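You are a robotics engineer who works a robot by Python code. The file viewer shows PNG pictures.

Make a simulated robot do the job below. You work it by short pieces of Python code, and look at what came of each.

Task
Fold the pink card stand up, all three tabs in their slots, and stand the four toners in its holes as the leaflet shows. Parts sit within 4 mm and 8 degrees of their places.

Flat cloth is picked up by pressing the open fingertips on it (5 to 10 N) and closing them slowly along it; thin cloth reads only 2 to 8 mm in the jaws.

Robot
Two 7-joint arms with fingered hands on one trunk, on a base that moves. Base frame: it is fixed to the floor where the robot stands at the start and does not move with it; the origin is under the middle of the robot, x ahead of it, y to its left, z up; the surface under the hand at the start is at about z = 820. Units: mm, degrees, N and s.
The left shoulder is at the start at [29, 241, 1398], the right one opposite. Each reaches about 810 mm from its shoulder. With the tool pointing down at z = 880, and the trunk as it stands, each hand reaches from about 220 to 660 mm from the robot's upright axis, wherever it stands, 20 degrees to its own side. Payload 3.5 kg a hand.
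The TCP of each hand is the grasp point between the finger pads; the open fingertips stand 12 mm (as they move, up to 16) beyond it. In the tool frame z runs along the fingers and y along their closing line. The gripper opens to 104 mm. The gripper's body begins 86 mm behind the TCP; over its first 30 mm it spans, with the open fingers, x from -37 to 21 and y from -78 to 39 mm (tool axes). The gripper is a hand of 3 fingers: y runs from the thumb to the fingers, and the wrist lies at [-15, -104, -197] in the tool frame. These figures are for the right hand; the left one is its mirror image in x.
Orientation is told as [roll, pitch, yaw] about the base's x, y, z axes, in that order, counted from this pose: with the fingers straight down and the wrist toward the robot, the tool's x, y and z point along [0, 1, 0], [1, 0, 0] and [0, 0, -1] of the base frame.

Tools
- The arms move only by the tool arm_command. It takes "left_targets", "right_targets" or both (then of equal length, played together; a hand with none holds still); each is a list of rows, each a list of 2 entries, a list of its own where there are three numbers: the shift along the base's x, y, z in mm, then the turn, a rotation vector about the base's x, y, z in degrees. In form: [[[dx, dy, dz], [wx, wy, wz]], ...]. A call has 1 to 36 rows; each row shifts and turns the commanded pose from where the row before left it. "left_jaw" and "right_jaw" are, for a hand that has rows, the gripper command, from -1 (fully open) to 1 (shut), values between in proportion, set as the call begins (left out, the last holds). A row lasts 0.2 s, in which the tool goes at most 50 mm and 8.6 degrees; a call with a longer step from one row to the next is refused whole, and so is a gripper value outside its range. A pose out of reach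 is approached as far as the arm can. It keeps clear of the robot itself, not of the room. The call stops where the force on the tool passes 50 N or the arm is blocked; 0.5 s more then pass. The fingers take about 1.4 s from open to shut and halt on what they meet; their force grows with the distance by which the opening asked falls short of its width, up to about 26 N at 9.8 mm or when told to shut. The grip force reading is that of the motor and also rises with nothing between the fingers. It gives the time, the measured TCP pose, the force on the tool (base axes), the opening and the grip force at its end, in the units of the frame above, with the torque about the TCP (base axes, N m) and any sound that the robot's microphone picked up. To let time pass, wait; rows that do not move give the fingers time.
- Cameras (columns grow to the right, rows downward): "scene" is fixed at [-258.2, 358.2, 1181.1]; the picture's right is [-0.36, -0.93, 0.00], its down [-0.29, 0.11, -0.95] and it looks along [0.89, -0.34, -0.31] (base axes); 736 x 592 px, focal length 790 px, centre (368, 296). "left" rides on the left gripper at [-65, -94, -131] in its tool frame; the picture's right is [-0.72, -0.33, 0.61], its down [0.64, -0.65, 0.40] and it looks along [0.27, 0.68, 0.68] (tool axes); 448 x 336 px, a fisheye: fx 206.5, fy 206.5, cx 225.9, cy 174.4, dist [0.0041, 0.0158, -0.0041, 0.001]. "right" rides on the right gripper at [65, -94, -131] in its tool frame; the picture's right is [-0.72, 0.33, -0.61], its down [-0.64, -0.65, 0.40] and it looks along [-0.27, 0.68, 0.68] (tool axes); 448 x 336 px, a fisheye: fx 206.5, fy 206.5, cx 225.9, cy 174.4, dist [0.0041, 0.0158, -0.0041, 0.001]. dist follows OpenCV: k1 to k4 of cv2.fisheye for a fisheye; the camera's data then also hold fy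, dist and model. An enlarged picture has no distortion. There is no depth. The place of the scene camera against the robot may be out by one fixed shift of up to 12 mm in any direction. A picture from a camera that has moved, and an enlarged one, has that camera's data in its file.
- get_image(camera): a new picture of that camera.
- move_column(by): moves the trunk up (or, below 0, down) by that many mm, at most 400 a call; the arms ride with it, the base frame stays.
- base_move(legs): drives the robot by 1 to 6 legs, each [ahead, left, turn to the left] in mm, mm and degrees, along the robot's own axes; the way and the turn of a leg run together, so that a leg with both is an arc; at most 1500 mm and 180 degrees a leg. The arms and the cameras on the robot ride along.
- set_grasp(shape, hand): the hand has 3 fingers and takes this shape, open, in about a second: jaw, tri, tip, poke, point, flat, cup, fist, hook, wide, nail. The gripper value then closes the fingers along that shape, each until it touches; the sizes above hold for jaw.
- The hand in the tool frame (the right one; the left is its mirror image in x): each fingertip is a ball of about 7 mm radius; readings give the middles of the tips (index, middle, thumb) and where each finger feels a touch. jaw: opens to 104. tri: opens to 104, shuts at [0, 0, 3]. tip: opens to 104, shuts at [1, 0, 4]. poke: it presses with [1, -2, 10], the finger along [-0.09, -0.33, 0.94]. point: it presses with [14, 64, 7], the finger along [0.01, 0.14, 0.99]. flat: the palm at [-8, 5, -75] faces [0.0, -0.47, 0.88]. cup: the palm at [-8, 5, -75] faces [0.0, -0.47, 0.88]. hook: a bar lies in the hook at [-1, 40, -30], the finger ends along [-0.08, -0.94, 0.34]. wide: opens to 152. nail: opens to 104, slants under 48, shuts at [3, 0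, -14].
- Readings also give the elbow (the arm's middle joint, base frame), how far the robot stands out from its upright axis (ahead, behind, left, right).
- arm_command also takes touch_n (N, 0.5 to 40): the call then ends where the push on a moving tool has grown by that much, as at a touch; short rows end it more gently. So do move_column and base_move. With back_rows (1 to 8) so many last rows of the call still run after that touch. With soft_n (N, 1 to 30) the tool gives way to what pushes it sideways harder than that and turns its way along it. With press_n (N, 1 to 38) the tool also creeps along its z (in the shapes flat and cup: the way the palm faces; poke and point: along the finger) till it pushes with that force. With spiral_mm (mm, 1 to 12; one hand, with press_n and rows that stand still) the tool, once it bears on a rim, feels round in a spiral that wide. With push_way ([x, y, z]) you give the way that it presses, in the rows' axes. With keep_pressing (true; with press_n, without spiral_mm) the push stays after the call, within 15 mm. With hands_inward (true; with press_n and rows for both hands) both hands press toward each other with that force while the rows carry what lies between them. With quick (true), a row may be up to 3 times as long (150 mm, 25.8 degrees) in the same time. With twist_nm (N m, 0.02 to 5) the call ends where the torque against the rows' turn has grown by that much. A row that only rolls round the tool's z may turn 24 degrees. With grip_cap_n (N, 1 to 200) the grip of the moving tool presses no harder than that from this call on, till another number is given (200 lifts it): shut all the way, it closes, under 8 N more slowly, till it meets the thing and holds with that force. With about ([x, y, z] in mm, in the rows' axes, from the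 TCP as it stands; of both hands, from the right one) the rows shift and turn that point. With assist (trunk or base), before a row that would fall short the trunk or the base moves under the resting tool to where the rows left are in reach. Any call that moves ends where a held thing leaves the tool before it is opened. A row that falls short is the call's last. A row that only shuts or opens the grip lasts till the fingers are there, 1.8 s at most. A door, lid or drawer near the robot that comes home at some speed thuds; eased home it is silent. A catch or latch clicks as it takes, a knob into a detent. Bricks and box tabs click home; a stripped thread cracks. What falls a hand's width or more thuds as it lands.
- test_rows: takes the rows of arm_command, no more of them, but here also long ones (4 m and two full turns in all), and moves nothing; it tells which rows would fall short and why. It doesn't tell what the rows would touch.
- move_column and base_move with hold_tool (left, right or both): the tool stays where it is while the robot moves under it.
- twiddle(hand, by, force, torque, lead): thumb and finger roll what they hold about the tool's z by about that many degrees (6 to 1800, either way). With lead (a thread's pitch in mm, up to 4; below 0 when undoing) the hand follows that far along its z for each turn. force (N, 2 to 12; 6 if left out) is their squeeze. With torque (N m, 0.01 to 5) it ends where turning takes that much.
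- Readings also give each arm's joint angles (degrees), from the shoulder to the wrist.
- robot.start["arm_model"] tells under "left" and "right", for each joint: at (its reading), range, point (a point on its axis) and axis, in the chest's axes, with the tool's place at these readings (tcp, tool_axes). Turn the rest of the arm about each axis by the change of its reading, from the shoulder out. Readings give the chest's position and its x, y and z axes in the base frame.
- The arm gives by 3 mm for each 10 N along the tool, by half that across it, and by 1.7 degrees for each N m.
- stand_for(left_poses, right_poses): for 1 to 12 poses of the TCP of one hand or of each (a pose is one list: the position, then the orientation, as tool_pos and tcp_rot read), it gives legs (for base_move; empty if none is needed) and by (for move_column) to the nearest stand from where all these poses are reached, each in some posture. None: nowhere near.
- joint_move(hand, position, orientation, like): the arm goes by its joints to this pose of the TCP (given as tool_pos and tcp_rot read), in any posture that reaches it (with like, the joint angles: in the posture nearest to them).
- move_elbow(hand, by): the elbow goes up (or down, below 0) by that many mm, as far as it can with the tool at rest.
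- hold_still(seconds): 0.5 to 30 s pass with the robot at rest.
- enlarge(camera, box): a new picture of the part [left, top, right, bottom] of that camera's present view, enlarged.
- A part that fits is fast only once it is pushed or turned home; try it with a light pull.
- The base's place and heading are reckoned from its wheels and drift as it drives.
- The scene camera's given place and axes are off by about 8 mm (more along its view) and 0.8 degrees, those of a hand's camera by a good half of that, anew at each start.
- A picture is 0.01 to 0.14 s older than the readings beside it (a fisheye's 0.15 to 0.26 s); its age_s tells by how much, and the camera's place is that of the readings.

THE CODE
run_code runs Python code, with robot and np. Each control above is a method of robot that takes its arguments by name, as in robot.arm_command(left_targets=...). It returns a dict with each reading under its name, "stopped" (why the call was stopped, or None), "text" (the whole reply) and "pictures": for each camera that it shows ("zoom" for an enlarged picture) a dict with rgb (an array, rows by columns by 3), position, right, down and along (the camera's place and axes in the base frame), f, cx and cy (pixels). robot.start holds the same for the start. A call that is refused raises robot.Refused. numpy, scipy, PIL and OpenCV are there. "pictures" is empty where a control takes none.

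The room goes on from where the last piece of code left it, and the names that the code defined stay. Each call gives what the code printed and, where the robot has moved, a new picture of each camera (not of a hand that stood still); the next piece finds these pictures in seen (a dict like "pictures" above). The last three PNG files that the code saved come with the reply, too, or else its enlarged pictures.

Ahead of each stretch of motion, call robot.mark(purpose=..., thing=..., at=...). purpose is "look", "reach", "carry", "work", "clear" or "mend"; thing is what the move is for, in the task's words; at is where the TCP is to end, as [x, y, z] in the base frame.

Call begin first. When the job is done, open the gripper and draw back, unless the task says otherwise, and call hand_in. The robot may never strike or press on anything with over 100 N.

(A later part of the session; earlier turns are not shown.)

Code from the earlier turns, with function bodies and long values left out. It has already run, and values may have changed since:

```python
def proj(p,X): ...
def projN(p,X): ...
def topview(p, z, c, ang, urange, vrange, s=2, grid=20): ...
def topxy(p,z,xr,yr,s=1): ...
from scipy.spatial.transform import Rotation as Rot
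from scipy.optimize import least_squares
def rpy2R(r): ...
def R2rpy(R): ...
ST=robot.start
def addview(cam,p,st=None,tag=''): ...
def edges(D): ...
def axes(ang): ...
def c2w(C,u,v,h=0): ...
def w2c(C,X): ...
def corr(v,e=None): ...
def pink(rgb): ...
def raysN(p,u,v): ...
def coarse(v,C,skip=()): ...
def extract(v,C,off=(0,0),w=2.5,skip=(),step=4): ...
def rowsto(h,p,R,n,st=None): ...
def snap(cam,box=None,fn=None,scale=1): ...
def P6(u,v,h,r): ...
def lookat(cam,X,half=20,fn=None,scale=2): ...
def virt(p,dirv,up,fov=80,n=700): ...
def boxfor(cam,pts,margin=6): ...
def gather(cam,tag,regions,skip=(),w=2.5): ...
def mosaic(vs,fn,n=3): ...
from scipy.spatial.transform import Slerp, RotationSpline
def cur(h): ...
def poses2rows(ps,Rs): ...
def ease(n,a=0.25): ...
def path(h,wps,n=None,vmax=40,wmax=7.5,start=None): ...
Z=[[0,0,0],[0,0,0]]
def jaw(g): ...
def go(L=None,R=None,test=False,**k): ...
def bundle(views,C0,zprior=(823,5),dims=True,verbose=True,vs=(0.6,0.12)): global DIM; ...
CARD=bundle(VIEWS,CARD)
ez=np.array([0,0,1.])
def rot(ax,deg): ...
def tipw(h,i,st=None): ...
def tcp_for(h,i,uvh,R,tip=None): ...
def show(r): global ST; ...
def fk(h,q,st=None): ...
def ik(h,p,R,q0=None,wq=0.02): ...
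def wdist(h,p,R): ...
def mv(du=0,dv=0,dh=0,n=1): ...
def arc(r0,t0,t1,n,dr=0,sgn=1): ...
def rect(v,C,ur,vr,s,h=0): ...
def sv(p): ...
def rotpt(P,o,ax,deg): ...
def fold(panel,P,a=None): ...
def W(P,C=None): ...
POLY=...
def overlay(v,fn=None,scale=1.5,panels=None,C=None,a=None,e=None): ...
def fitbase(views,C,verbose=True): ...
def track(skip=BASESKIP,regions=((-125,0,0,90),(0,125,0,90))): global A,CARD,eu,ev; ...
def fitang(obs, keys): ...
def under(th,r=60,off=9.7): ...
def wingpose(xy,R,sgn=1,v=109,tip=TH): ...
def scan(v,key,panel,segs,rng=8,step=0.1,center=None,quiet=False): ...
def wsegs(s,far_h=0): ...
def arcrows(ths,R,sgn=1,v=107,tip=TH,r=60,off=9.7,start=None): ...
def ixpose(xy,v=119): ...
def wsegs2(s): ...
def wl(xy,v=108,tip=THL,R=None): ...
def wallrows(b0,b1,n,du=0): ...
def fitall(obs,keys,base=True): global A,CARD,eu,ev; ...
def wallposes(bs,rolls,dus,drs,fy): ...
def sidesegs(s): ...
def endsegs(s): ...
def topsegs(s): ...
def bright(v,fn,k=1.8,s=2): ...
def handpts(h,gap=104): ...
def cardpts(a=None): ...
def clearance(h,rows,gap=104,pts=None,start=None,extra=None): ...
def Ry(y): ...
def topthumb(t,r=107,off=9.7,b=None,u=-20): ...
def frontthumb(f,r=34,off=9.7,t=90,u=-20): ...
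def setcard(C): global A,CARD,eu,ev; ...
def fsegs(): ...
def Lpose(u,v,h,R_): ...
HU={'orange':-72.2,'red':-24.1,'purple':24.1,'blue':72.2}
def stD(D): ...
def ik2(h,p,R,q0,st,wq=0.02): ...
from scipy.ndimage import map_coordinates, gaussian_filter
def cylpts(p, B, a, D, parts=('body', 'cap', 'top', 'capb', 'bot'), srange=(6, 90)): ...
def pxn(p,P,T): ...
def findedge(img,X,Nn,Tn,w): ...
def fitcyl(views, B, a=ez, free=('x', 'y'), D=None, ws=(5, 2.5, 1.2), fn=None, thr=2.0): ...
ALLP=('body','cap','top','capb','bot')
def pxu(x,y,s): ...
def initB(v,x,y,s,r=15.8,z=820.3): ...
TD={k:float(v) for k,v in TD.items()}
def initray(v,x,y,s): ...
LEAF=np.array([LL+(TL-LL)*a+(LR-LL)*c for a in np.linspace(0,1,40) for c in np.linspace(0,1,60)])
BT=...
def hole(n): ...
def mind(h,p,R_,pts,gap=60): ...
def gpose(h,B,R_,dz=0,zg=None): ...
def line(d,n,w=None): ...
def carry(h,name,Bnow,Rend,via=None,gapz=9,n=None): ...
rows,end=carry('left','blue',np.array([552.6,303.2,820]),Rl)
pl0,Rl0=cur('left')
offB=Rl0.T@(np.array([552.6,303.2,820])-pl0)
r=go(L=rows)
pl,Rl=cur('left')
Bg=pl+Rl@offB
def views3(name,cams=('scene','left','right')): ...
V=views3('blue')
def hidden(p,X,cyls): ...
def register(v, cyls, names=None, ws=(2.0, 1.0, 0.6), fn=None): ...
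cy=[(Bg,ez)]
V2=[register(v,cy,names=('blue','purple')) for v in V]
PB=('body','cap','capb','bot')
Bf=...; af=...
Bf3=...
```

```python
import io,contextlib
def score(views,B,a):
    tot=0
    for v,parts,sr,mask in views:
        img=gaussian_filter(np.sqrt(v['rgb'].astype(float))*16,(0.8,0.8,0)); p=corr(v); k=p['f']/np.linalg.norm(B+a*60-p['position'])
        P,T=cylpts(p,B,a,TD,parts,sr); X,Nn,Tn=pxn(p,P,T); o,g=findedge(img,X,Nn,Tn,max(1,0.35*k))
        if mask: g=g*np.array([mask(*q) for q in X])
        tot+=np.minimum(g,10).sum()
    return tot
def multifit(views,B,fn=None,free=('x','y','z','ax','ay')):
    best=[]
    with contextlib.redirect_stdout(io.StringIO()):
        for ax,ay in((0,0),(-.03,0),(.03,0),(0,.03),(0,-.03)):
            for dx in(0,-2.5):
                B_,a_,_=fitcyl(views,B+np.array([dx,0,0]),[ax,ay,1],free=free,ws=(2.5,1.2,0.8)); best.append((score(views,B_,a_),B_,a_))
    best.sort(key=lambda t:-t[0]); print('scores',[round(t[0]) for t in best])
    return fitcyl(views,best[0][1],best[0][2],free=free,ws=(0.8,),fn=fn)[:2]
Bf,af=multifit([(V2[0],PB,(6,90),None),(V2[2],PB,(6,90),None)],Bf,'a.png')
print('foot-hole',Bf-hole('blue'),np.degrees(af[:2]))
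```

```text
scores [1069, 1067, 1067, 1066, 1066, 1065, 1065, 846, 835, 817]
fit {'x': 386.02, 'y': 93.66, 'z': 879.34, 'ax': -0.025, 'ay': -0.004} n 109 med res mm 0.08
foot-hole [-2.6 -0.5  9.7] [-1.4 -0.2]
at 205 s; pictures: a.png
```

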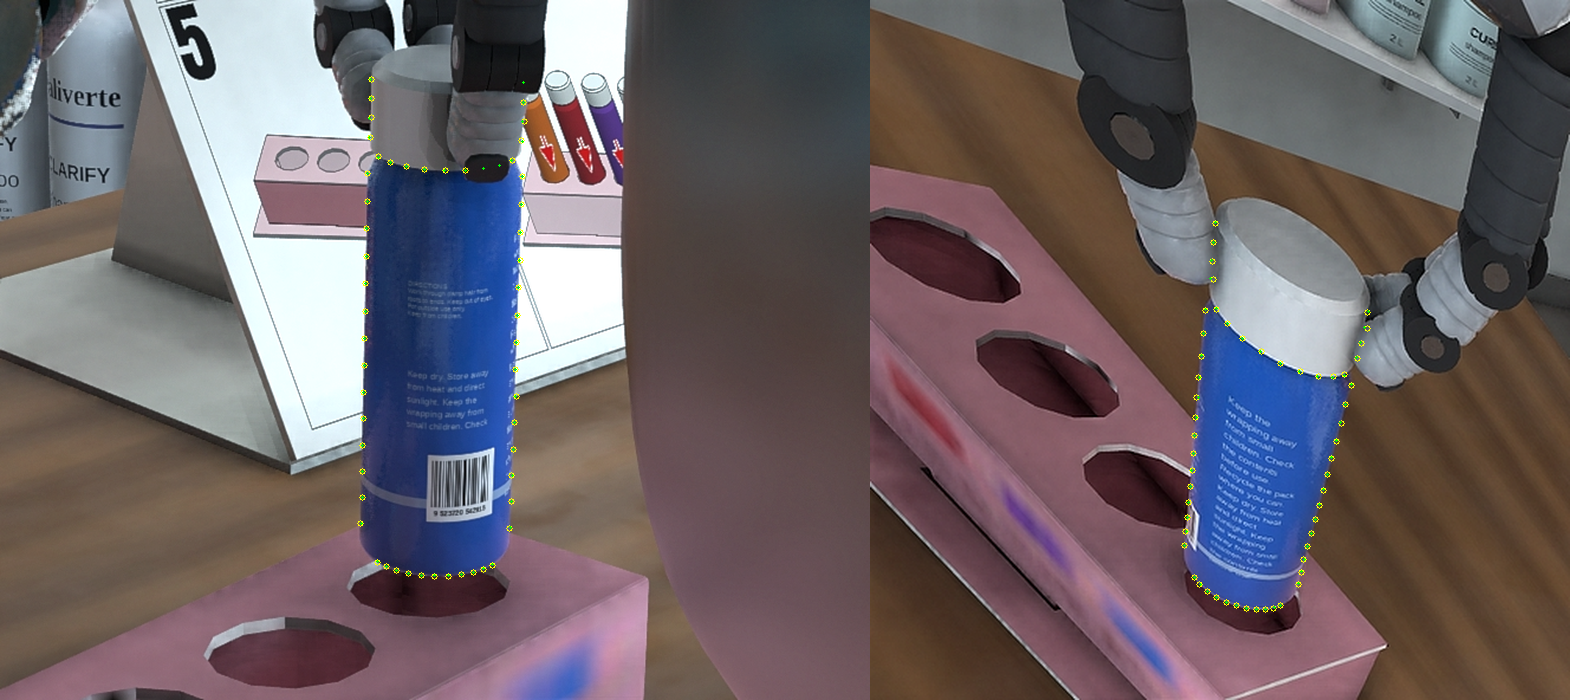

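```python
def insertrows(h,name,Bf,af):
    p,R_=cur(h); H=hole(name); w=np.cross(af,ez); w=w/max(np.linalg.norm(w),1e-9)*np.arcsin(np.linalg.norm(w))
    ps=[p];Rs=[R_]; z0=Bf[2]-H[2]
    for k,z in((.6,z0-0.3*(z0-4)),(1,4.)):
        Q=Rot.from_rotvec(w*k).as_matrix(); foot=Bf+(H-Bf)*[k,k,0]; foot[2]=H[2]+z
        ps.append(foot+Q@(p-Bf)); Rs.append(Q@R_)
    rows=poses2rows(np.array(ps),np.array(Rs))
    for dz in [2.5,3,4]+[5]*7+[3,2,1.3,0.7]: rows.append([[0,0,-dz],[0,0,0]])
    return rows
rows=insertrows('left','blue',Bf,af); print(np.sum([r_[0] for r_ in rows],0))
go(L=rows,test=True)
p_h=cur('left')[0]
r=go(L=rows,touch_n=3)
print('went',cur('left')[0]-p_h, r['left_fingertips'])
V=views3('blue',('scene','right'))
for v,fn in zip(V,('a.png','c.png')): overlay(v,fn,1.5 if v['cam']=='scene' else 2,panels=['t'])
```

```text
[  5.3   1.  -57.2]
every row is in reach
left fingertips at the last pose, as now bent (base frame): [[409.0, 86.0, 925.0], [410.0, 103.0, 925.0], [367.0, 95.0, 927.0]]
stopped: None t 210.2
left uvh [ 74.5  55.1 106.7] rot [-0.4, 1.1, -4.9] F(uvz) [-0.6  0.3  1.1] gap 25.6 gf 6.8 | index [ 89.9  68.3 101.7] thumb [ 62.1  34.6 104.2]
     q [20.1, 22.3, -47.1, 122.3, 2.3, -90.8, 47.3]
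right uvh [275.7   1.1 153.4] rot [0.0, -0.4, 40.0] F(uvz) [0.1 0.2 0.1] gap 96.7 gf 0.0 | index [258.9  56.3 150.7] thumb [286.8 -56.9 151.4]
     q [60.2, 45.5, -76.6, 116.0, 45.0, -57.5, 33.6]
    left_touch : [[-5.0, 15.0, 4.1], [6.5, 13.6, 3.5], [-0.8, -18.1, 3.0]]
went [  5.8   1.4 -56.9] [[-5.5, 19.6, 4.7], [10.2, 18.3, 3.7], [-0.9, -23.9, 3.0]]
at 211 s; pictures: scene, left, a.png, c.png
```

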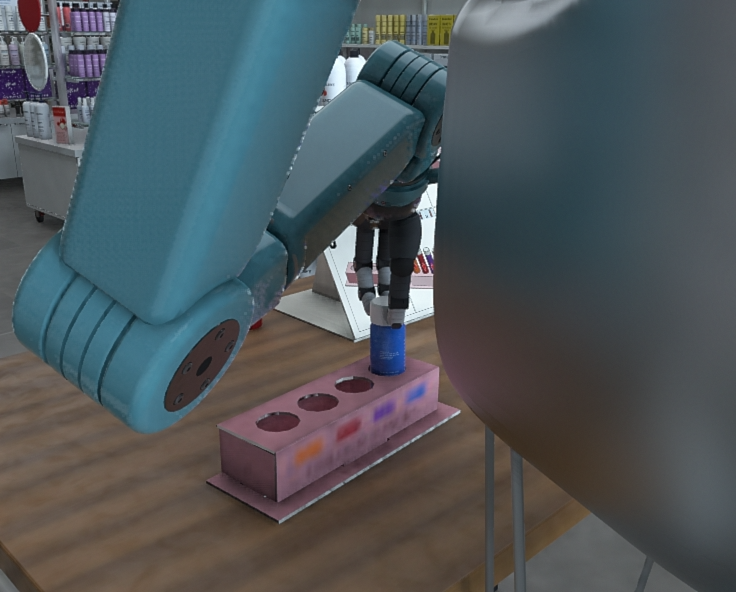

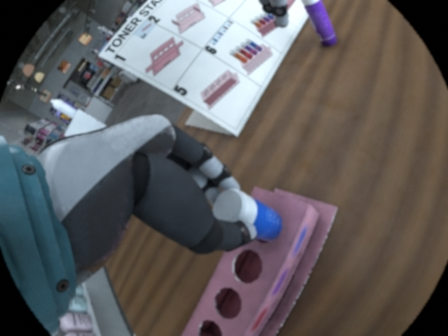

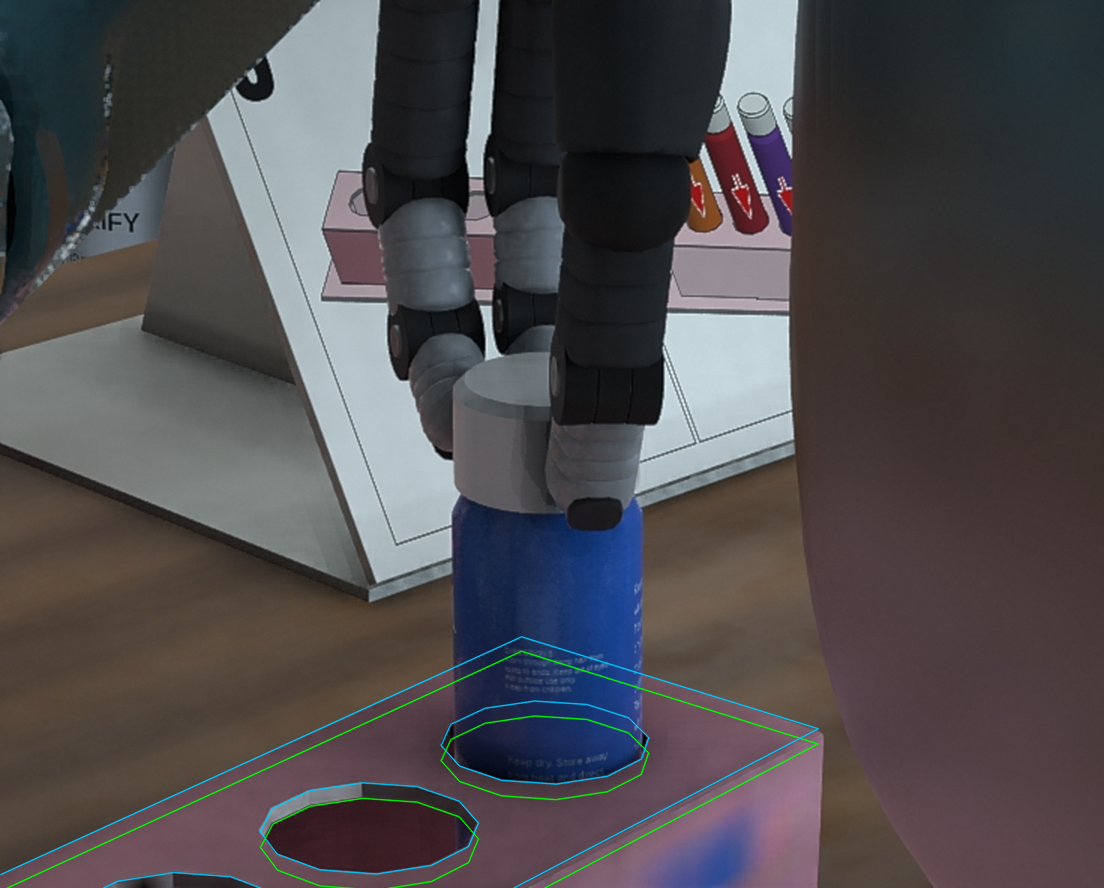

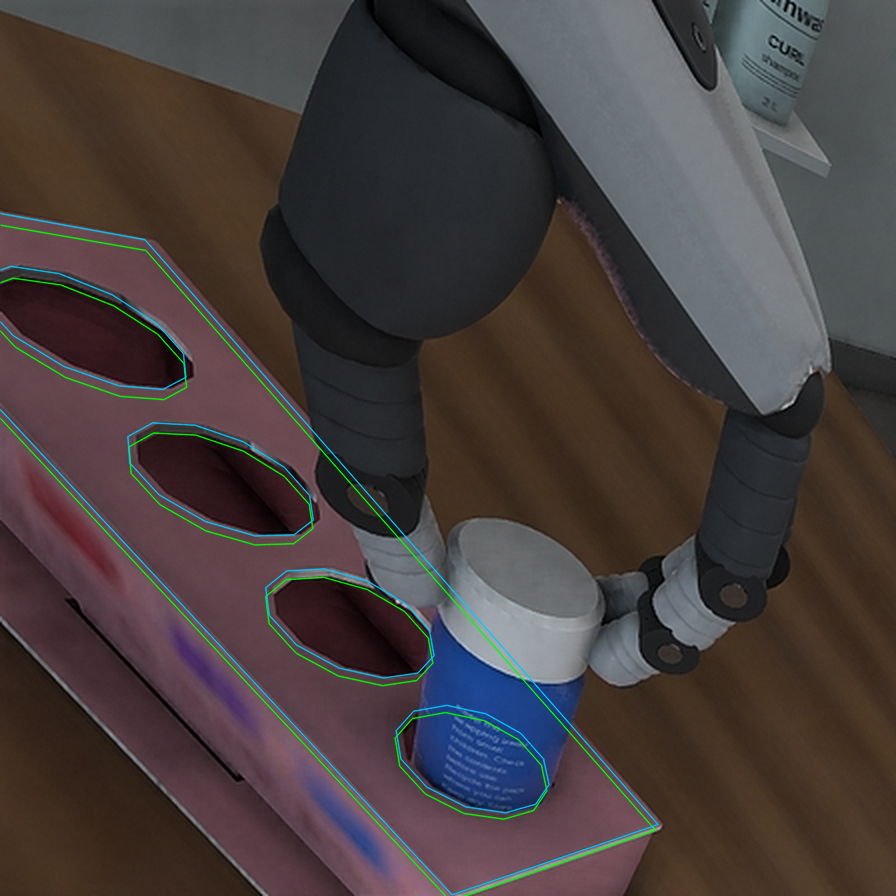

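```python
def tonerpts(B): return np.array([B+np.array([17*np.cos(t),17*np.sin(t),z]) for t in np.linspace(0,6.28,24) for z in np.linspace(0,116,20)]+[B+np.array([r_*np.cos(t),r_*np.sin(t),116]) for r_ in(0,8) for t in np.linspace(0,6.28,12)])
def along(h,rows,pts,gap=60):
    P,Q=cur(h); P=P.copy(); out=[]
    for d,w in rows:
        m=1e9
        for k in range(3):
            P=P+np.array(d)/3; Q=Rot.from_rotvec(np.array(w)/3,degrees=True).as_matrix()@Q; m=min(m,mind(h,P,Q,pts,gap))
        out.append(round(m))
    return out
POS=dict(BT); POS['blue']=np.r_[hole('blue')[:2],823.1]
RO=rpy2R([0,-6,-2])
preO=gpose('left',BT['orange'],RO,32); print(wdist('left',*preO),wdist('left',*gpose('left',BT['orange'],RO)))
pl,Rl=cur('left')
rows=[Z,Z]+path('left',[(pl+np.array([0,0,24.]),Rl),(pl+np.array([40,25,50.]),Rl),(np.array([600,225,985.]),rpy2R([0,-4,-3])),preO],n=13,vmax=36)
print(max(np.linalg.norm(r_[0]) for r_ in rows))
print('leaflet',along('left',rows,LEAF)); print('toners',along('left',rows,np.concatenate([tonerpts(B) for B in POS.values()]),62))
go(L=rows+line([0,0,-32],3),test=True)
```

```text
552.4976893143955 562.6527997310682
36.56216638583589
leaflet [175, 175, 177, 183, 173, 152, 135, 122, 114, 112, 113, 117, 123, 128, 133]
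toners [11, 11, 11, 11, 19, 31, 48, 75, 92, 72, 58, 38, 29, 24, 21]
every row is in reach
left fingertips at the last pose, as now bent (base frame): [[710.0, 256.0, 926.0], [710.0, 272.0, 926.0], [668.0, 262.0, 923.0]]
at 213 s; pictures: scene
```

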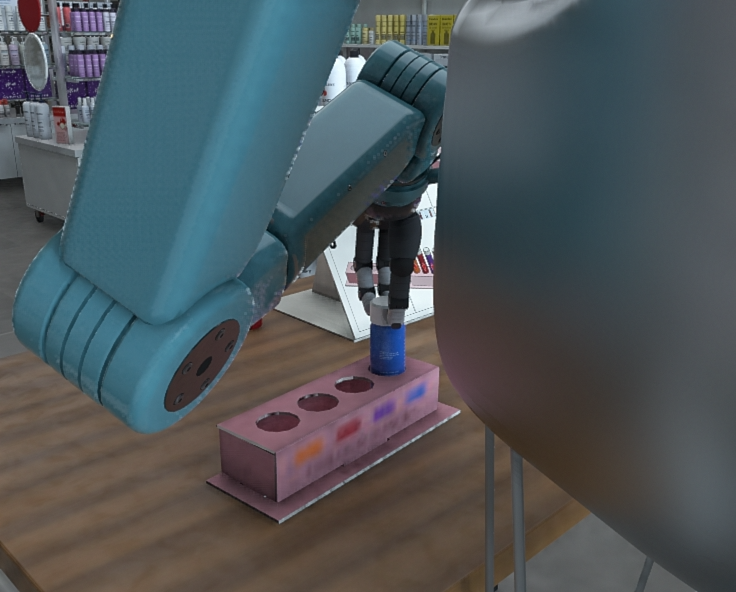

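```python
RO=rpy2R([0,-4,-2])
preO=gpose('left',BT['orange']+np.array([-2.5,-1,0]),RO,32)
rows=path('left',[(pl+np.array([0,0,24.]),Rl),(pl+np.array([40,25,50.]),Rl),(np.array([600,225,985.]),rpy2R([0,-3,-3])),preO],n=13,vmax=36)
go(L=rows+line([0,0,-32],3),test=True)
robot.mark(purpose='clear',thing='blue toner',at=pl.tolist())
r=go(L=[Z,Z],left_jaw=jaw(62))
assert r['left_finger_gap']>52 and 'left_touch' not in r
robot.mark(purpose='reach',thing='orange toner',at=gpose('left',BT['orange'],RO)[0].tolist())
r=go(L=rows)
vt=snap('scene',[100,190,300,350],None)
vlt=lookat('left',BT['orange']+70*ez,55)
B1,_,_=fitcyl([(vt,ALLP,(6,90),None)],BT['orange'],free=('x','y'),ws=(2,1.2,1),fn='a.png')
B2,a2,_=fitcyl([(vlt,ALLP,(6,90),None)],BT['orange']+[-2.5,0,1.4],free=('x','y','z'),ws=(3,2,1),fn='b.png')
pl,Rl=cur('left'); print('toner in tool (left cam)',Rl.T@(B2+105*ez-pl),'(scene)',Rl.T@(B1+105*ez-pl))
for i in range(3): print(i,(proj(corr(vt),tipw('left',i))+.5)*700/592)
```

```text
every row is in reach
left fingertips at the last pose, as now bent (base frame): [[708.0, 255.0, 925.0], [707.0, 271.0, 925.0], [665.0, 261.0, 923.0]]
stopped: None t 216.4
left uvh [ 74.6  56.7 106.8] rot [-0.4, 1.2, -4.9] F(uvz) [0.  0.2 0.3] gap 63.1 gf 0.0 | index [101.   84.5 102.4] thumb [ 52.3  23.2 103.9]
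     q [20.1, 22.3, -47.1, 122.3, 2.3, -90.7, 47.3]
right uvh [275.6   1.2 153.4] rot [0.0, -0.4, 40.0] F(uvz) [ 0.5 -0.3 -0.1] gap 96.7 gf 0.0 | index [258.8  56.4 150.7] thumb [286.7 -56.8 151.4]
     q [60.2, 45.5, -76.6, 116.0, 45.0, -57.5, 33.6]
    left_mean force : [-0.18, 0.0, 0.62]
    right_mean force : [-0.13, -0.12, -0.02]
stopped: None t 219.5
left uvh [ 68.6 397.9 138.1] rot [0.1, -3.7, -1.8] F(uvz) [-0.6 -0.2  1. ] gap 63.3 gf 0.0 | index [ 92.5 427.  136.7] thumb [ 48.3 363.6 131.7]
     q [57.9, 16.2, -30.4, 46.8, 27.5, -53.7, 9.3]
right uvh [275.6   1.3 153.3] rot [0.0, -0.4, 40.0] F(uvz) [-0.2  0.1  0. ] gap 96.7 gf 0.0 | index [258.9  56.5 150.6] thumb [286.8 -56.8 151.3]
     q [60.2, 45.4, -76.6, 116.0, 44.9, -57.5, 33.6]
left px [269.2 226. ]
fit {'x': 692.9, 'y': 263.36} n 63 med res mm 0.12
fit {'x': 688.25, 'y': 262.43, 'z': 821.05} n 65 med res mm 0.09
toner in tool (left cam) [-0.4 -3.4 35. ] (scene) [ 0.7  1.1 36.3]
0 [280.8 121.1]
1 [221.9 124.1]
2 [287.3 202.7]
at 220 s; pictures: scene, left, a.png, b.png
```

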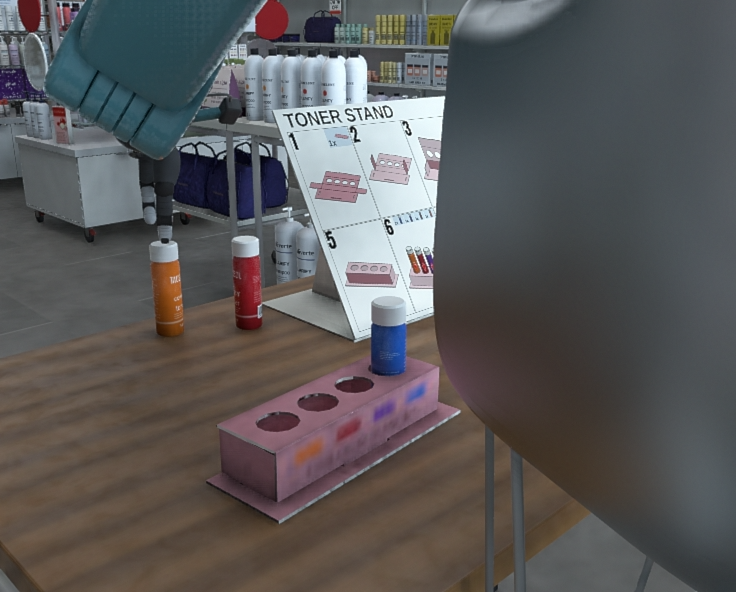

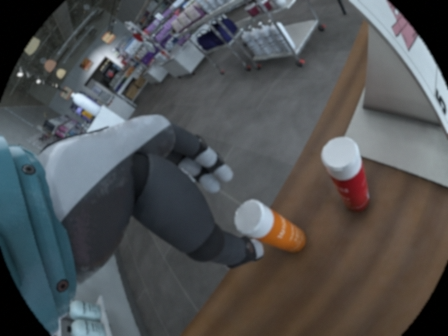

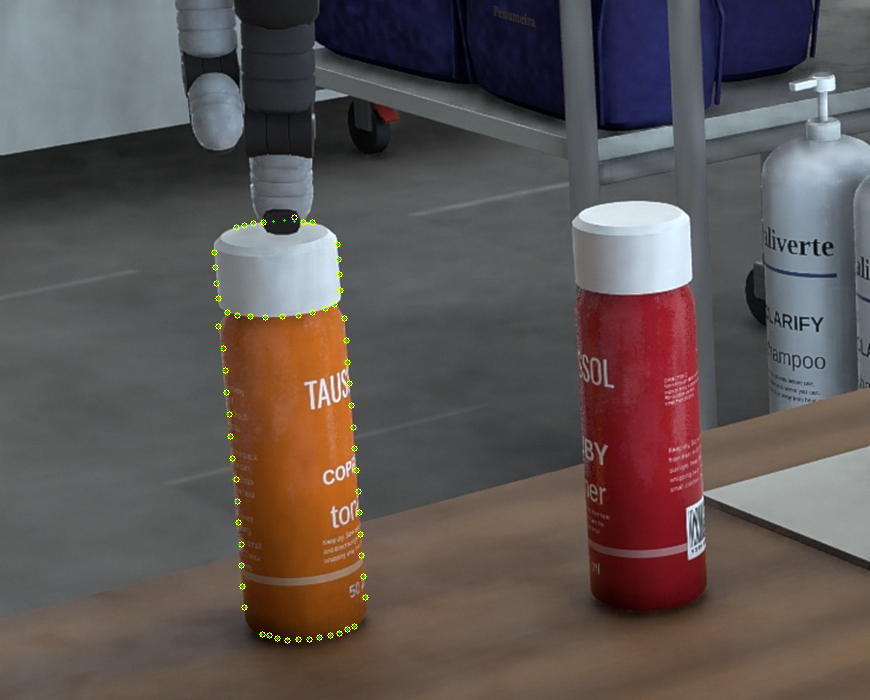

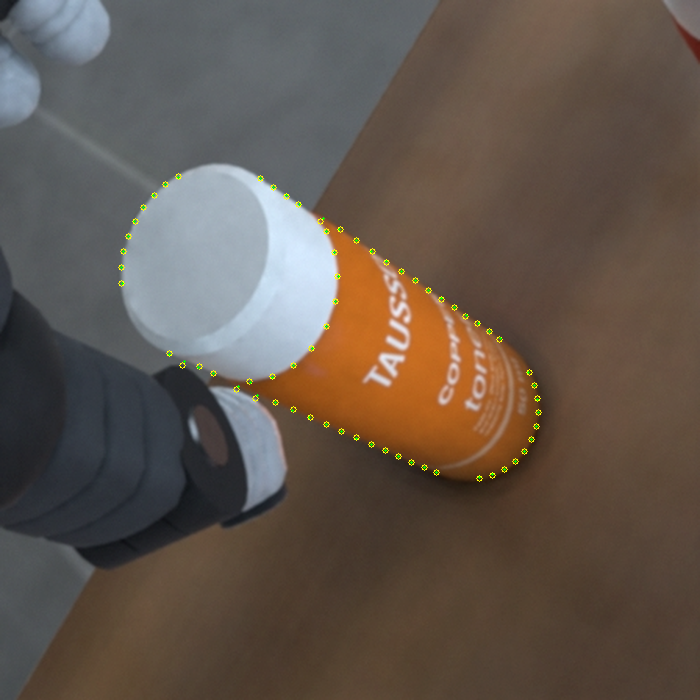

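```python
d=Rl@(Rl.T@(B2+105*ez-pl)-np.array([2.0,-2.0,2.5])); print(d)
r=go(L=line(d,4))
r=go(L=[Z]*5,left_jaw=1.0,grip_cap_n=7)
print(r['left_fingertips'])
vt=snap('scene',[100,200,300,360],None)
B1,a1,_=fitcyl([(vt,PB,(6,90),None)],BT['orange'],free=('x','y','ax','ay'),ws=(2.5,1.2,1),fn='a.png')
pl,Rl=cur('left')
for yaw in(-35,-45,-55):
    Re=rot(ez,yaw+2)@Rl
    rows,end=carry('left','orange',np.array([689.5,262.7,820]),Re); print(yaw,wdist('left',end,Re))
    go(L=rows+line([0,0,-57],3),test=True)
```

```text
[  0.6  -2.3 -32.5]
stopped: None t 223.0
left uvh [ 71.9 396.1 104.8] rot [0.2, -3.7, -1.8] F(uvz) [ 0.1 -0.3 -0.2] gap 63.3 gf 0.1 | index [ 95.9 425.2 103.4] thumb [ 51.6 361.8  98.4]
     q [57.6, 13.8, -30.7, 39.6, 27.1, -47.3, 7.7]
right uvh [275.5   1.1 153.4] rot [0.0, -0.4, 40.0] F(uvz) [-0.6  0.3 -0.2] gap 96.7 gf 0.0 | index [258.8  56.3 150.7] thumb [286.7 -56.9 151.4]
     q [60.2, 45.5, -76.6, 116.0, 45.0, -57.5, 33.6]
stopped: None t 225.4
left uvh [ 71.9 396.  104.7] rot [0.2, -3.7, -1.8] F(uvz) [0.  0.1 0.2] gap 23.9 gf 4.8 | index [ 85.4 407.  101.8] thumb [ 59.  373.8  99.1]
     q [57.6, 13.8, -30.7, 39.6, 27.1, -47.3, 7.7]
right uvh [275.5   1.1 153.4] rot [0.0, -0.4, 40.0] F(uvz) [0.  0.4 0.2] gap 96.7 gf 0.1 | index [258.8  56.3 150.7] thumb [286.7 -56.9 151.4]
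     q [60.2, 45.5, -76.6, 116.0, 45.0, -57.5, 33.6]
    left_mean force : [-0.11, 0.03, 0.05]
    left_touch : [[-3.6, 11.2, 3.9], [10.3, 11.3, 3.8], [-0.8, -20.2, 3.7]]
    right_mean force : [-0.05, 0.05, -0.04]
[[-6.1, 16.1, 3.9], [10.5, 17.1, 3.3], [-0.2, -26.0, 3.9]]
fit {'x': 689.88, 'y': 263.48, 'ax': -0.009, 'ay': -0.002} n 56 med res mm 0.11
foot path (u,v,h) [[67, 395, 5], [64, 387, 16], [57, 370, 29], [47, 345, 44], [35, 316, 54], [24, 289, 60], [13, 262, 63], [2, 235, 65], [-9, 207, 67], [-21, 179, 68], [-32, 151, 69], [-43, 124, 68], [-55, 96, 64], [-63, 75, 60], [-69, 61, 57], [-72, 53, 56]]
-35 235.0674158905398
every row is in reach
left fingertips at the last pose, as now bent (base frame): [[327.0, 204.0, 926.0], [338.0, 217.0, 926.0], [296.0, 233.0, 924.0]]
foot path (u,v,h) [[67, 395, 5], [64, 387, 16], [57, 370, 29], [47, 345, 44], [35, 317, 54], [24, 289, 60], [13, 263, 63], [2, 235, 65], [-9, 207, 67], [-21, 179, 68], [-32, 151, 69], [-43, 124, 68], [-55, 96, 64], [-63, 75, 60], [-69, 61, 57], [-72, 53, 56]]
-45 250.3636922828791
every row is in reach
left fingertips at the last pose, as now bent (base frame): [[324.0, 202.0, 926.0], [337.0, 214.0, 926.0], [299.0, 236.0, 924.0]]
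foot path (u,v,h) [[67, 395, 5], [64, 387, 16], [57, 370, 29], [47, 345, 44], [35, 317, 54], [24, 289, 60], [13, 263, 63], [2, 235, 65], [-9, 207, 67], [-21, 179, 68], [-32, 151, 69], [-43, 124, 68], [-55, 96, 64], [-63, 75, 60], [-69, 61, 57], [-72, 53, 56]]
-55 267.36196200004105
every row is in reach
left fingertips at the last pose, as now bent (base frame): [[321.0, 202.0, 926.0], [335.0, 211.0, 926.0], [301.0, 240.0, 924.0]]
at 226 s; pictures: scene, left, a.png
```

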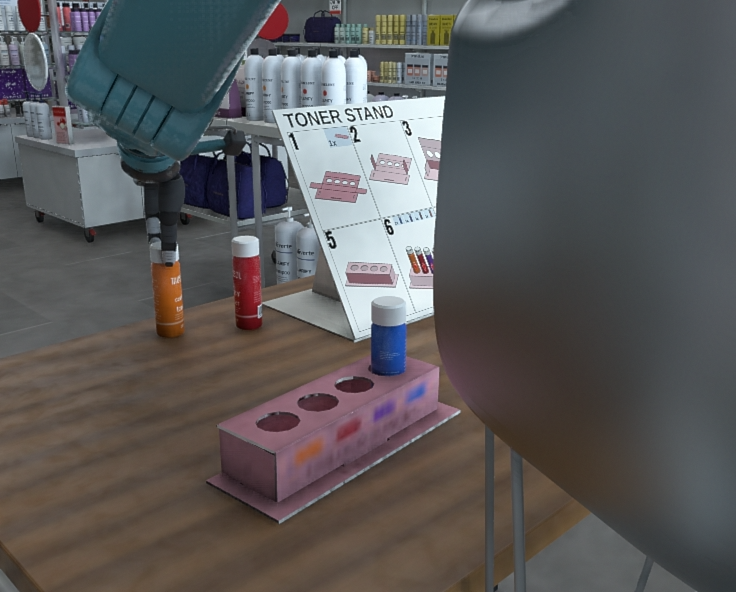

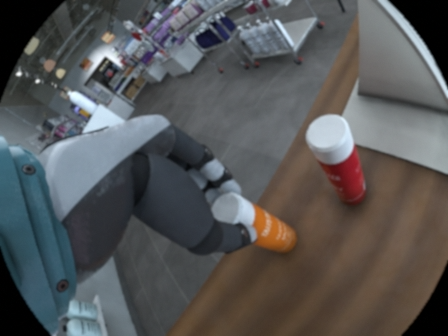

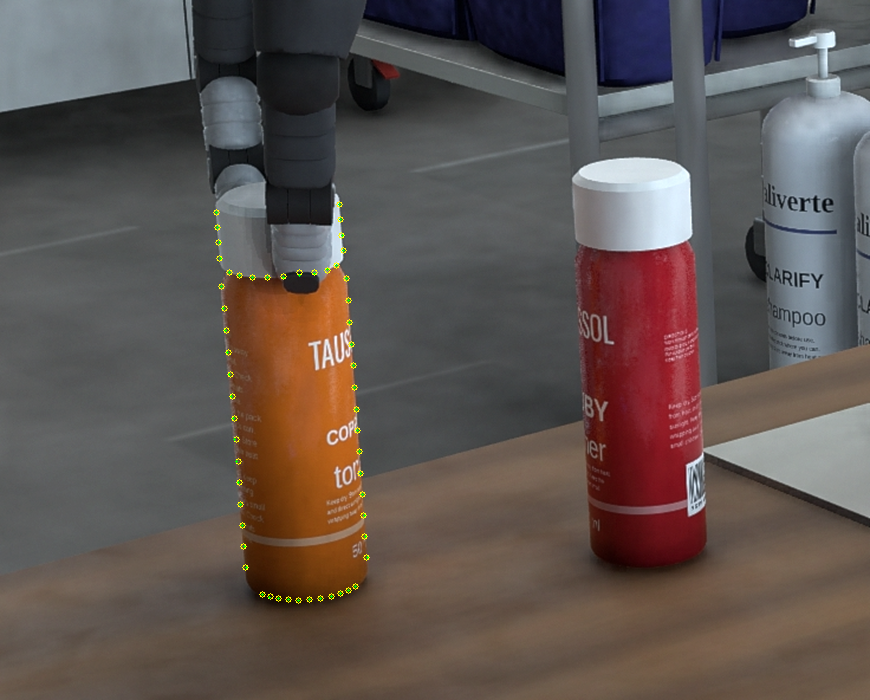

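```python
vlt=lookat('left',BT['orange']+60*ez,55)
B2,a2=multifit([(vlt,('body','capb','bot'),(6,70),None),(vt,PB,(6,90),None)],np.array([687.,263,820.5]))
Bnow=np.array([686.0,262.7,820]); print(B2,a2)
Re=rot(ez,-43)@Rl
rows,end=carry('left','orange',Bnow,Re)
offB=Rl.T@(Bnow-pl)
robot.mark(purpose='carry',thing='orange toner',at=(end-55.5*ez).tolist())
r=go(L=rows); print(r['left_elbow'])
pl,Rl=cur('left'); Bg=pl+Rl@offB
V=views3('orange')
for v,fn in zip(V,('a.png','b.png','c.png')): overlay(v,fn,1.5 if v['cam']=='scene' else 2,panels=['t'])
```

```text
left px [256.6 223.3]
scores [904, 899, 897, 897, 896, 895, 895, 895, 894, 889]
fit {'x': 686.22, 'y': 263.15, 'z': 819.94, 'ax': 0.015, 'ay': 0.004} n 98 med res mm 0.15
[686.2 263.1 819.9] [0. 0. 1.]
foot path (u,v,h) [[66, 392, 5], [62, 384, 16], [56, 367, 29], [45, 342, 44], [34, 314, 54], [23, 287, 60], [12, 261, 63], [1, 233, 65], [-10, 206, 67], [-21, 178, 68], [-33, 150, 69], [-44, 123, 68], [-55, 96, 64], [-63, 75, 60], [-69, 61, 57], [-72, 53, 56]]
stopped: None t 232.2
left uvh [-67.1  49.2 163.3] rot [0.0, -4.0, -44.6] F(uvz) [-0.   0.8  0. ] gap 24.2 gf 7.2 | index [-51.   48.7 160.8] thumb [-91.7  41.7 157.6]
     q [-4.3, 64.0, -15.8, 140.2, 50.9, -54.8, 7.1]
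right uvh [275.6   1.1 153.3] rot [0.0, -0.4, 40.0] F(uvz) [0.3 0.2 0.6] gap 96.7 gf 0.1 | index [258.9  56.3 150.6] thumb [286.8 -57.  151.3]
     q [60.1, 45.4, -76.7, 115.9, 44.9, -57.4, 33.6]
    left_touch : [[-3.7, 11.4, 4.2], [10.1, 11.9, 4.1], [0.9, -20.2, 3.4]]
[49.9, 509.1, 1167.3]
at 233 s; pictures: scene, left, a.png, b.png, c.png
```

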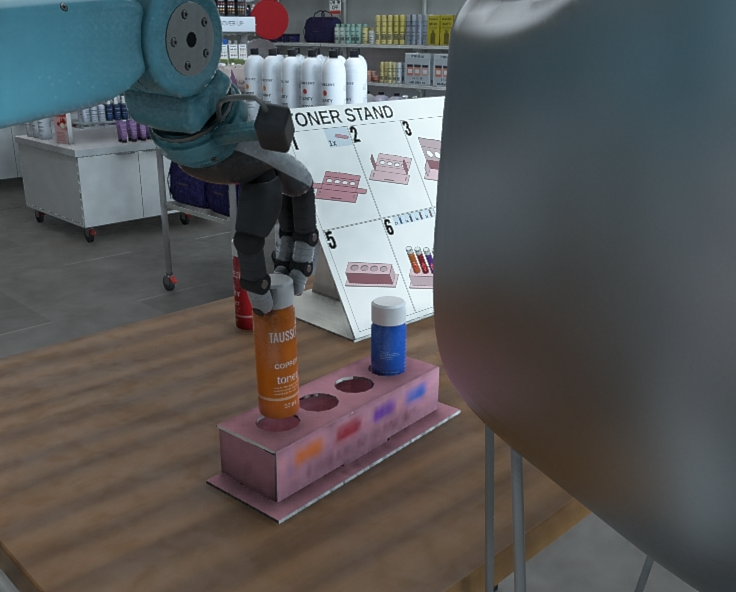

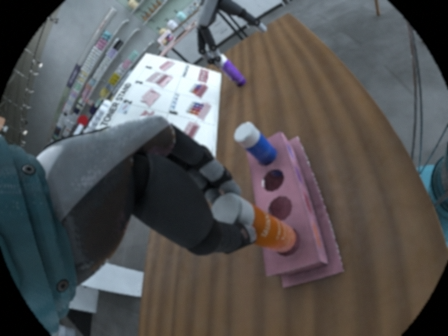

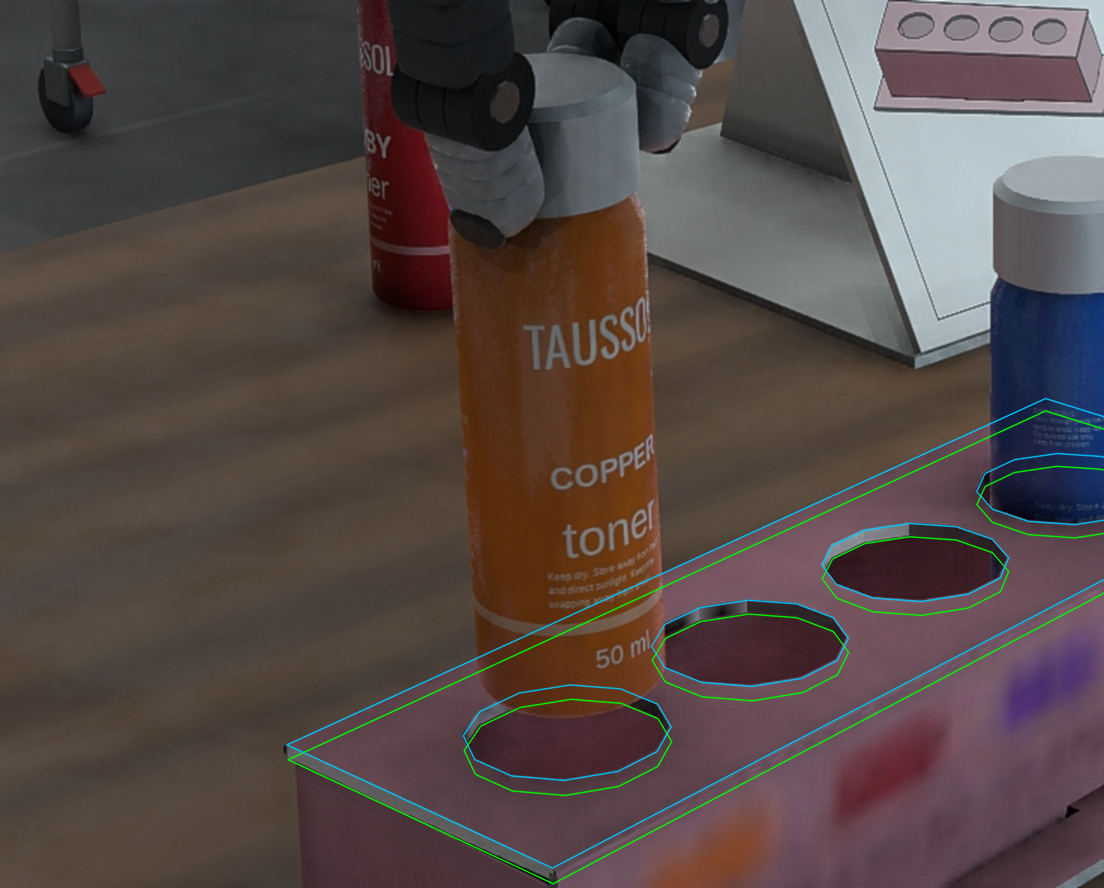

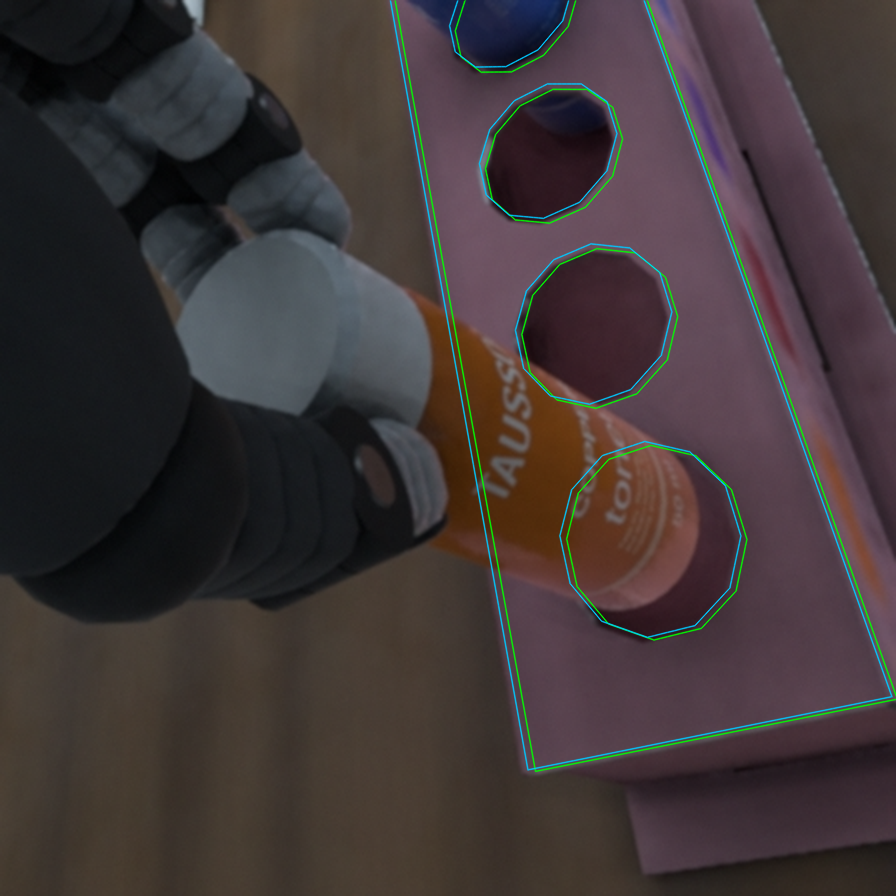

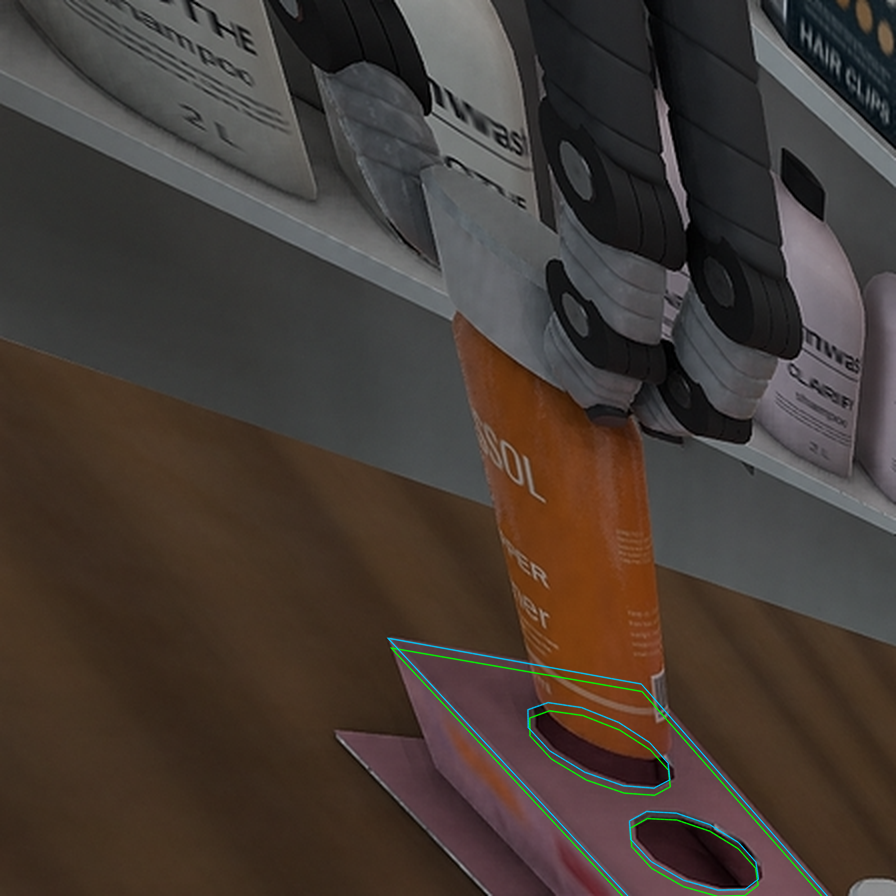

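```python
cy=[(Bg,ez),(POS['blue'],ez)]
V2=[register(v,cy,names=('orange','red')) for v in V]
Bf,af=multifit([(V2[0],PB,(6,90),None),(V2[2],PB,(6,90),None)],Bg,'a.png')
print('foot-hole',Bf-hole('orange'),np.degrees(af[:2]),'kin',Bg-hole('orange'))
Bf3,af3,_=fitcyl([(V2[0],PB,(6,90),None),(V2[1],('body','capb','bot'),(6,70),None)],Bf,af,free=('x','y','z','ax','ay'),ws=(1.5,1.0,0.8),fn='b.png')
print('scene+left',Bf3-hole('orange'),np.degrees(af3[:2]))
```

```text
scene shift [0.  0.3 0.3] n 21 med 0.02
left shift [ 1.3  1.1 -1.6] n 15 med 0.01
right shift [1.4 0.5 1. ] n 24 med 0.08
scores [1040, 1037, 980, 899, 813, 812, 751, 691, 600, 539]
fit {'x': 320.4, 'y': 218.72, 'z': 879.32, 'ax': -0.018, 'ay': 0.026} n 110 med res mm 0.15
foot-hole [ 1.1 -2.2  9.7] [-1.   1.5] kin [-0.7 -2.   8.9]
fit {'x': 319.67, 'y': 219.03, 'z': 879.44, 'ax': -0.013, 'ay': 0.021} n 98 med res mm 0.1
scene+left [ 0.3 -1.9  9.8] [-0.7  1.2]
at 233 s; pictures: a.png, b.png
```

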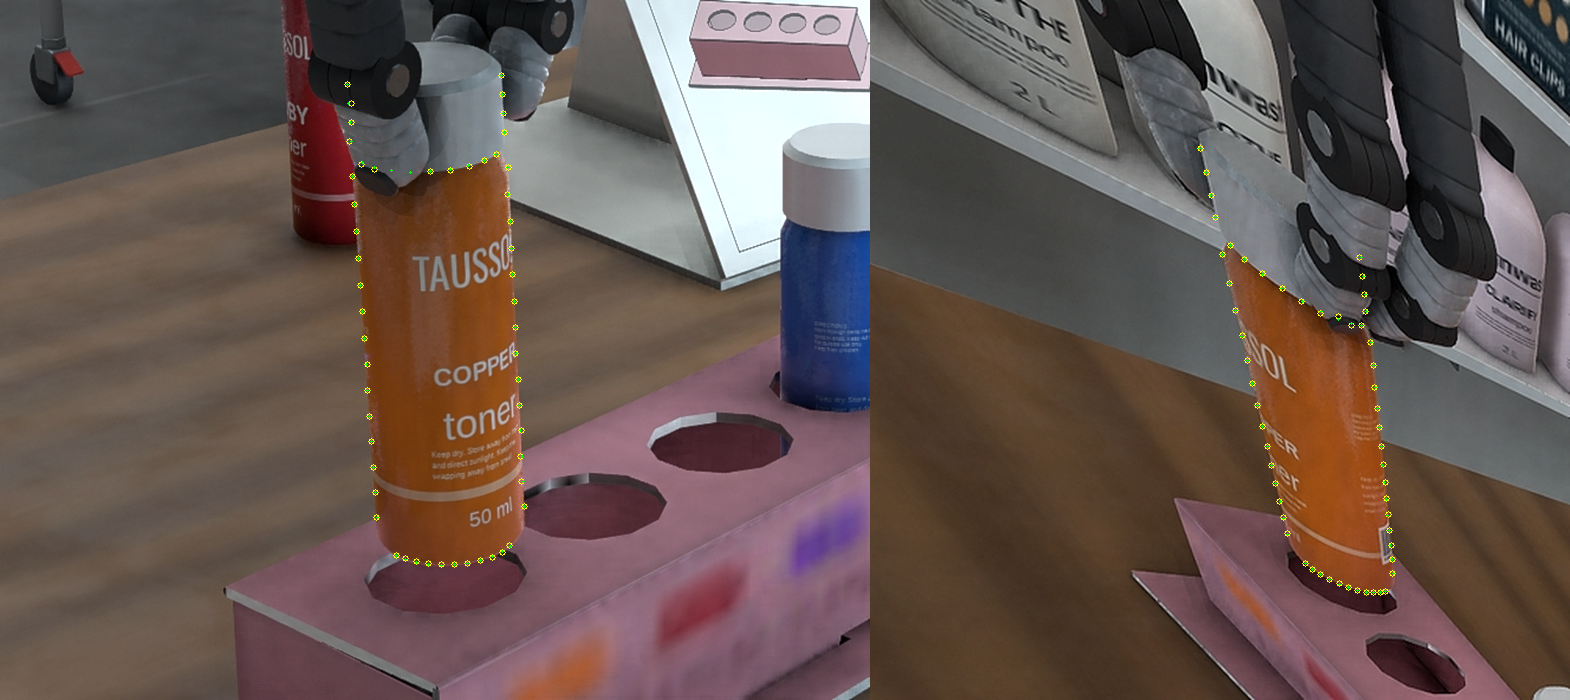

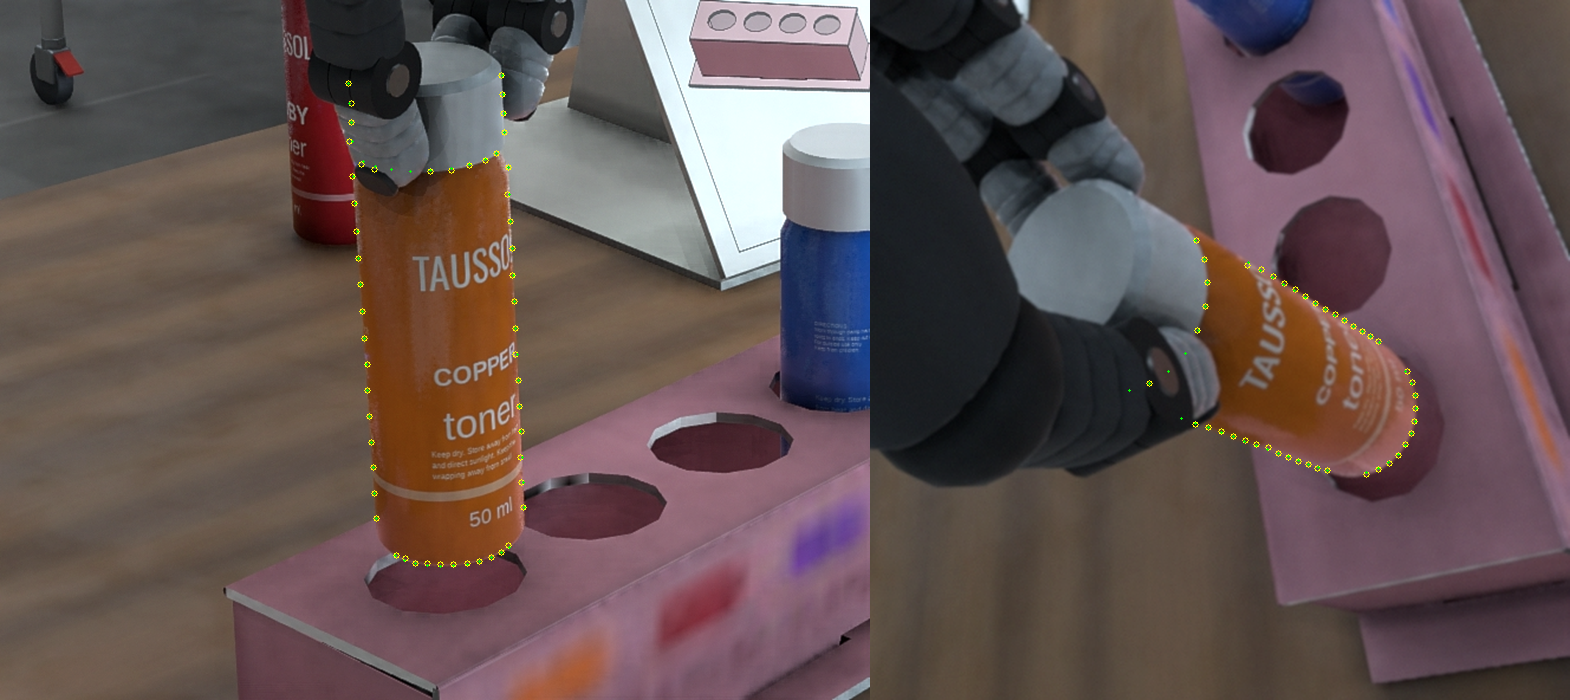

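```python
Bf=(Bf+Bf3)/2; af=(af+af3)/2; af/=np.linalg.norm(af)
rows=insertrows('left','orange',Bf,af); print(np.sum([r_[0] for r_ in rows],0))
t=robot.test_rows(left_targets=rows)['text']; print(t); assert t.startswith('every row')
p_h=cur('left')[0]
r=go(L=rows,touch_n=3)
print('went',cur('left')[0]-p_h, r['left_fingertips'])
V=views3('orange',('scene','right'))
for v,fn in zip(V,('a.png','c.png')): overlay(v,fn,1.5 if v['cam']=='scene' else 2,panels=['t'])
```

```text
[  0.9  -0.5 -57.4]
every row is in reach
left fingertips at the last pose, as now bent (base frame): [[327.0, 201.0, 925.0], [340.0, 211.0, 925.0], [302.0, 234.0, 925.0]]
stopped: None t 238.4
left uvh [-65.8  50.9 106.9] rot [0.5, -2.4, -45.0] F(uvz) [-0.4  0.   2. ] gap 24.0 gf 7.0 | index [-49.7  50.2 103.9] thumb [-90.5  43.5 101.9]
     q [-4.9, 58.7, -22.6, 132.8, 44.7, -51.6, 2.1]
right uvh [275.7   1.1 153.3] rot [0.0, -0.4, 40.0] F(uvz) [ 0.6  0.4 -0.6] gap 96.7 gf 0.0 | index [258.9  56.3 150.6] thumb [286.8 -56.9 151.3]
     q [60.1, 45.4, -76.7, 115.9, 44.9, -57.4, 33.6]
    left_touch : [[-3.3, 10.3, 4.2], [10.3, 12.3, 3.7], [0.7, -20.3, 3.2]]
went [  2.1  -0.4 -56.4] [[-5.2, 15.1, 3.6], [10.5, 17.1, 3.3], [-0.2, -26.0, 3.9]]
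at 239 s; pictures: scene, left, a.png, c.png
```

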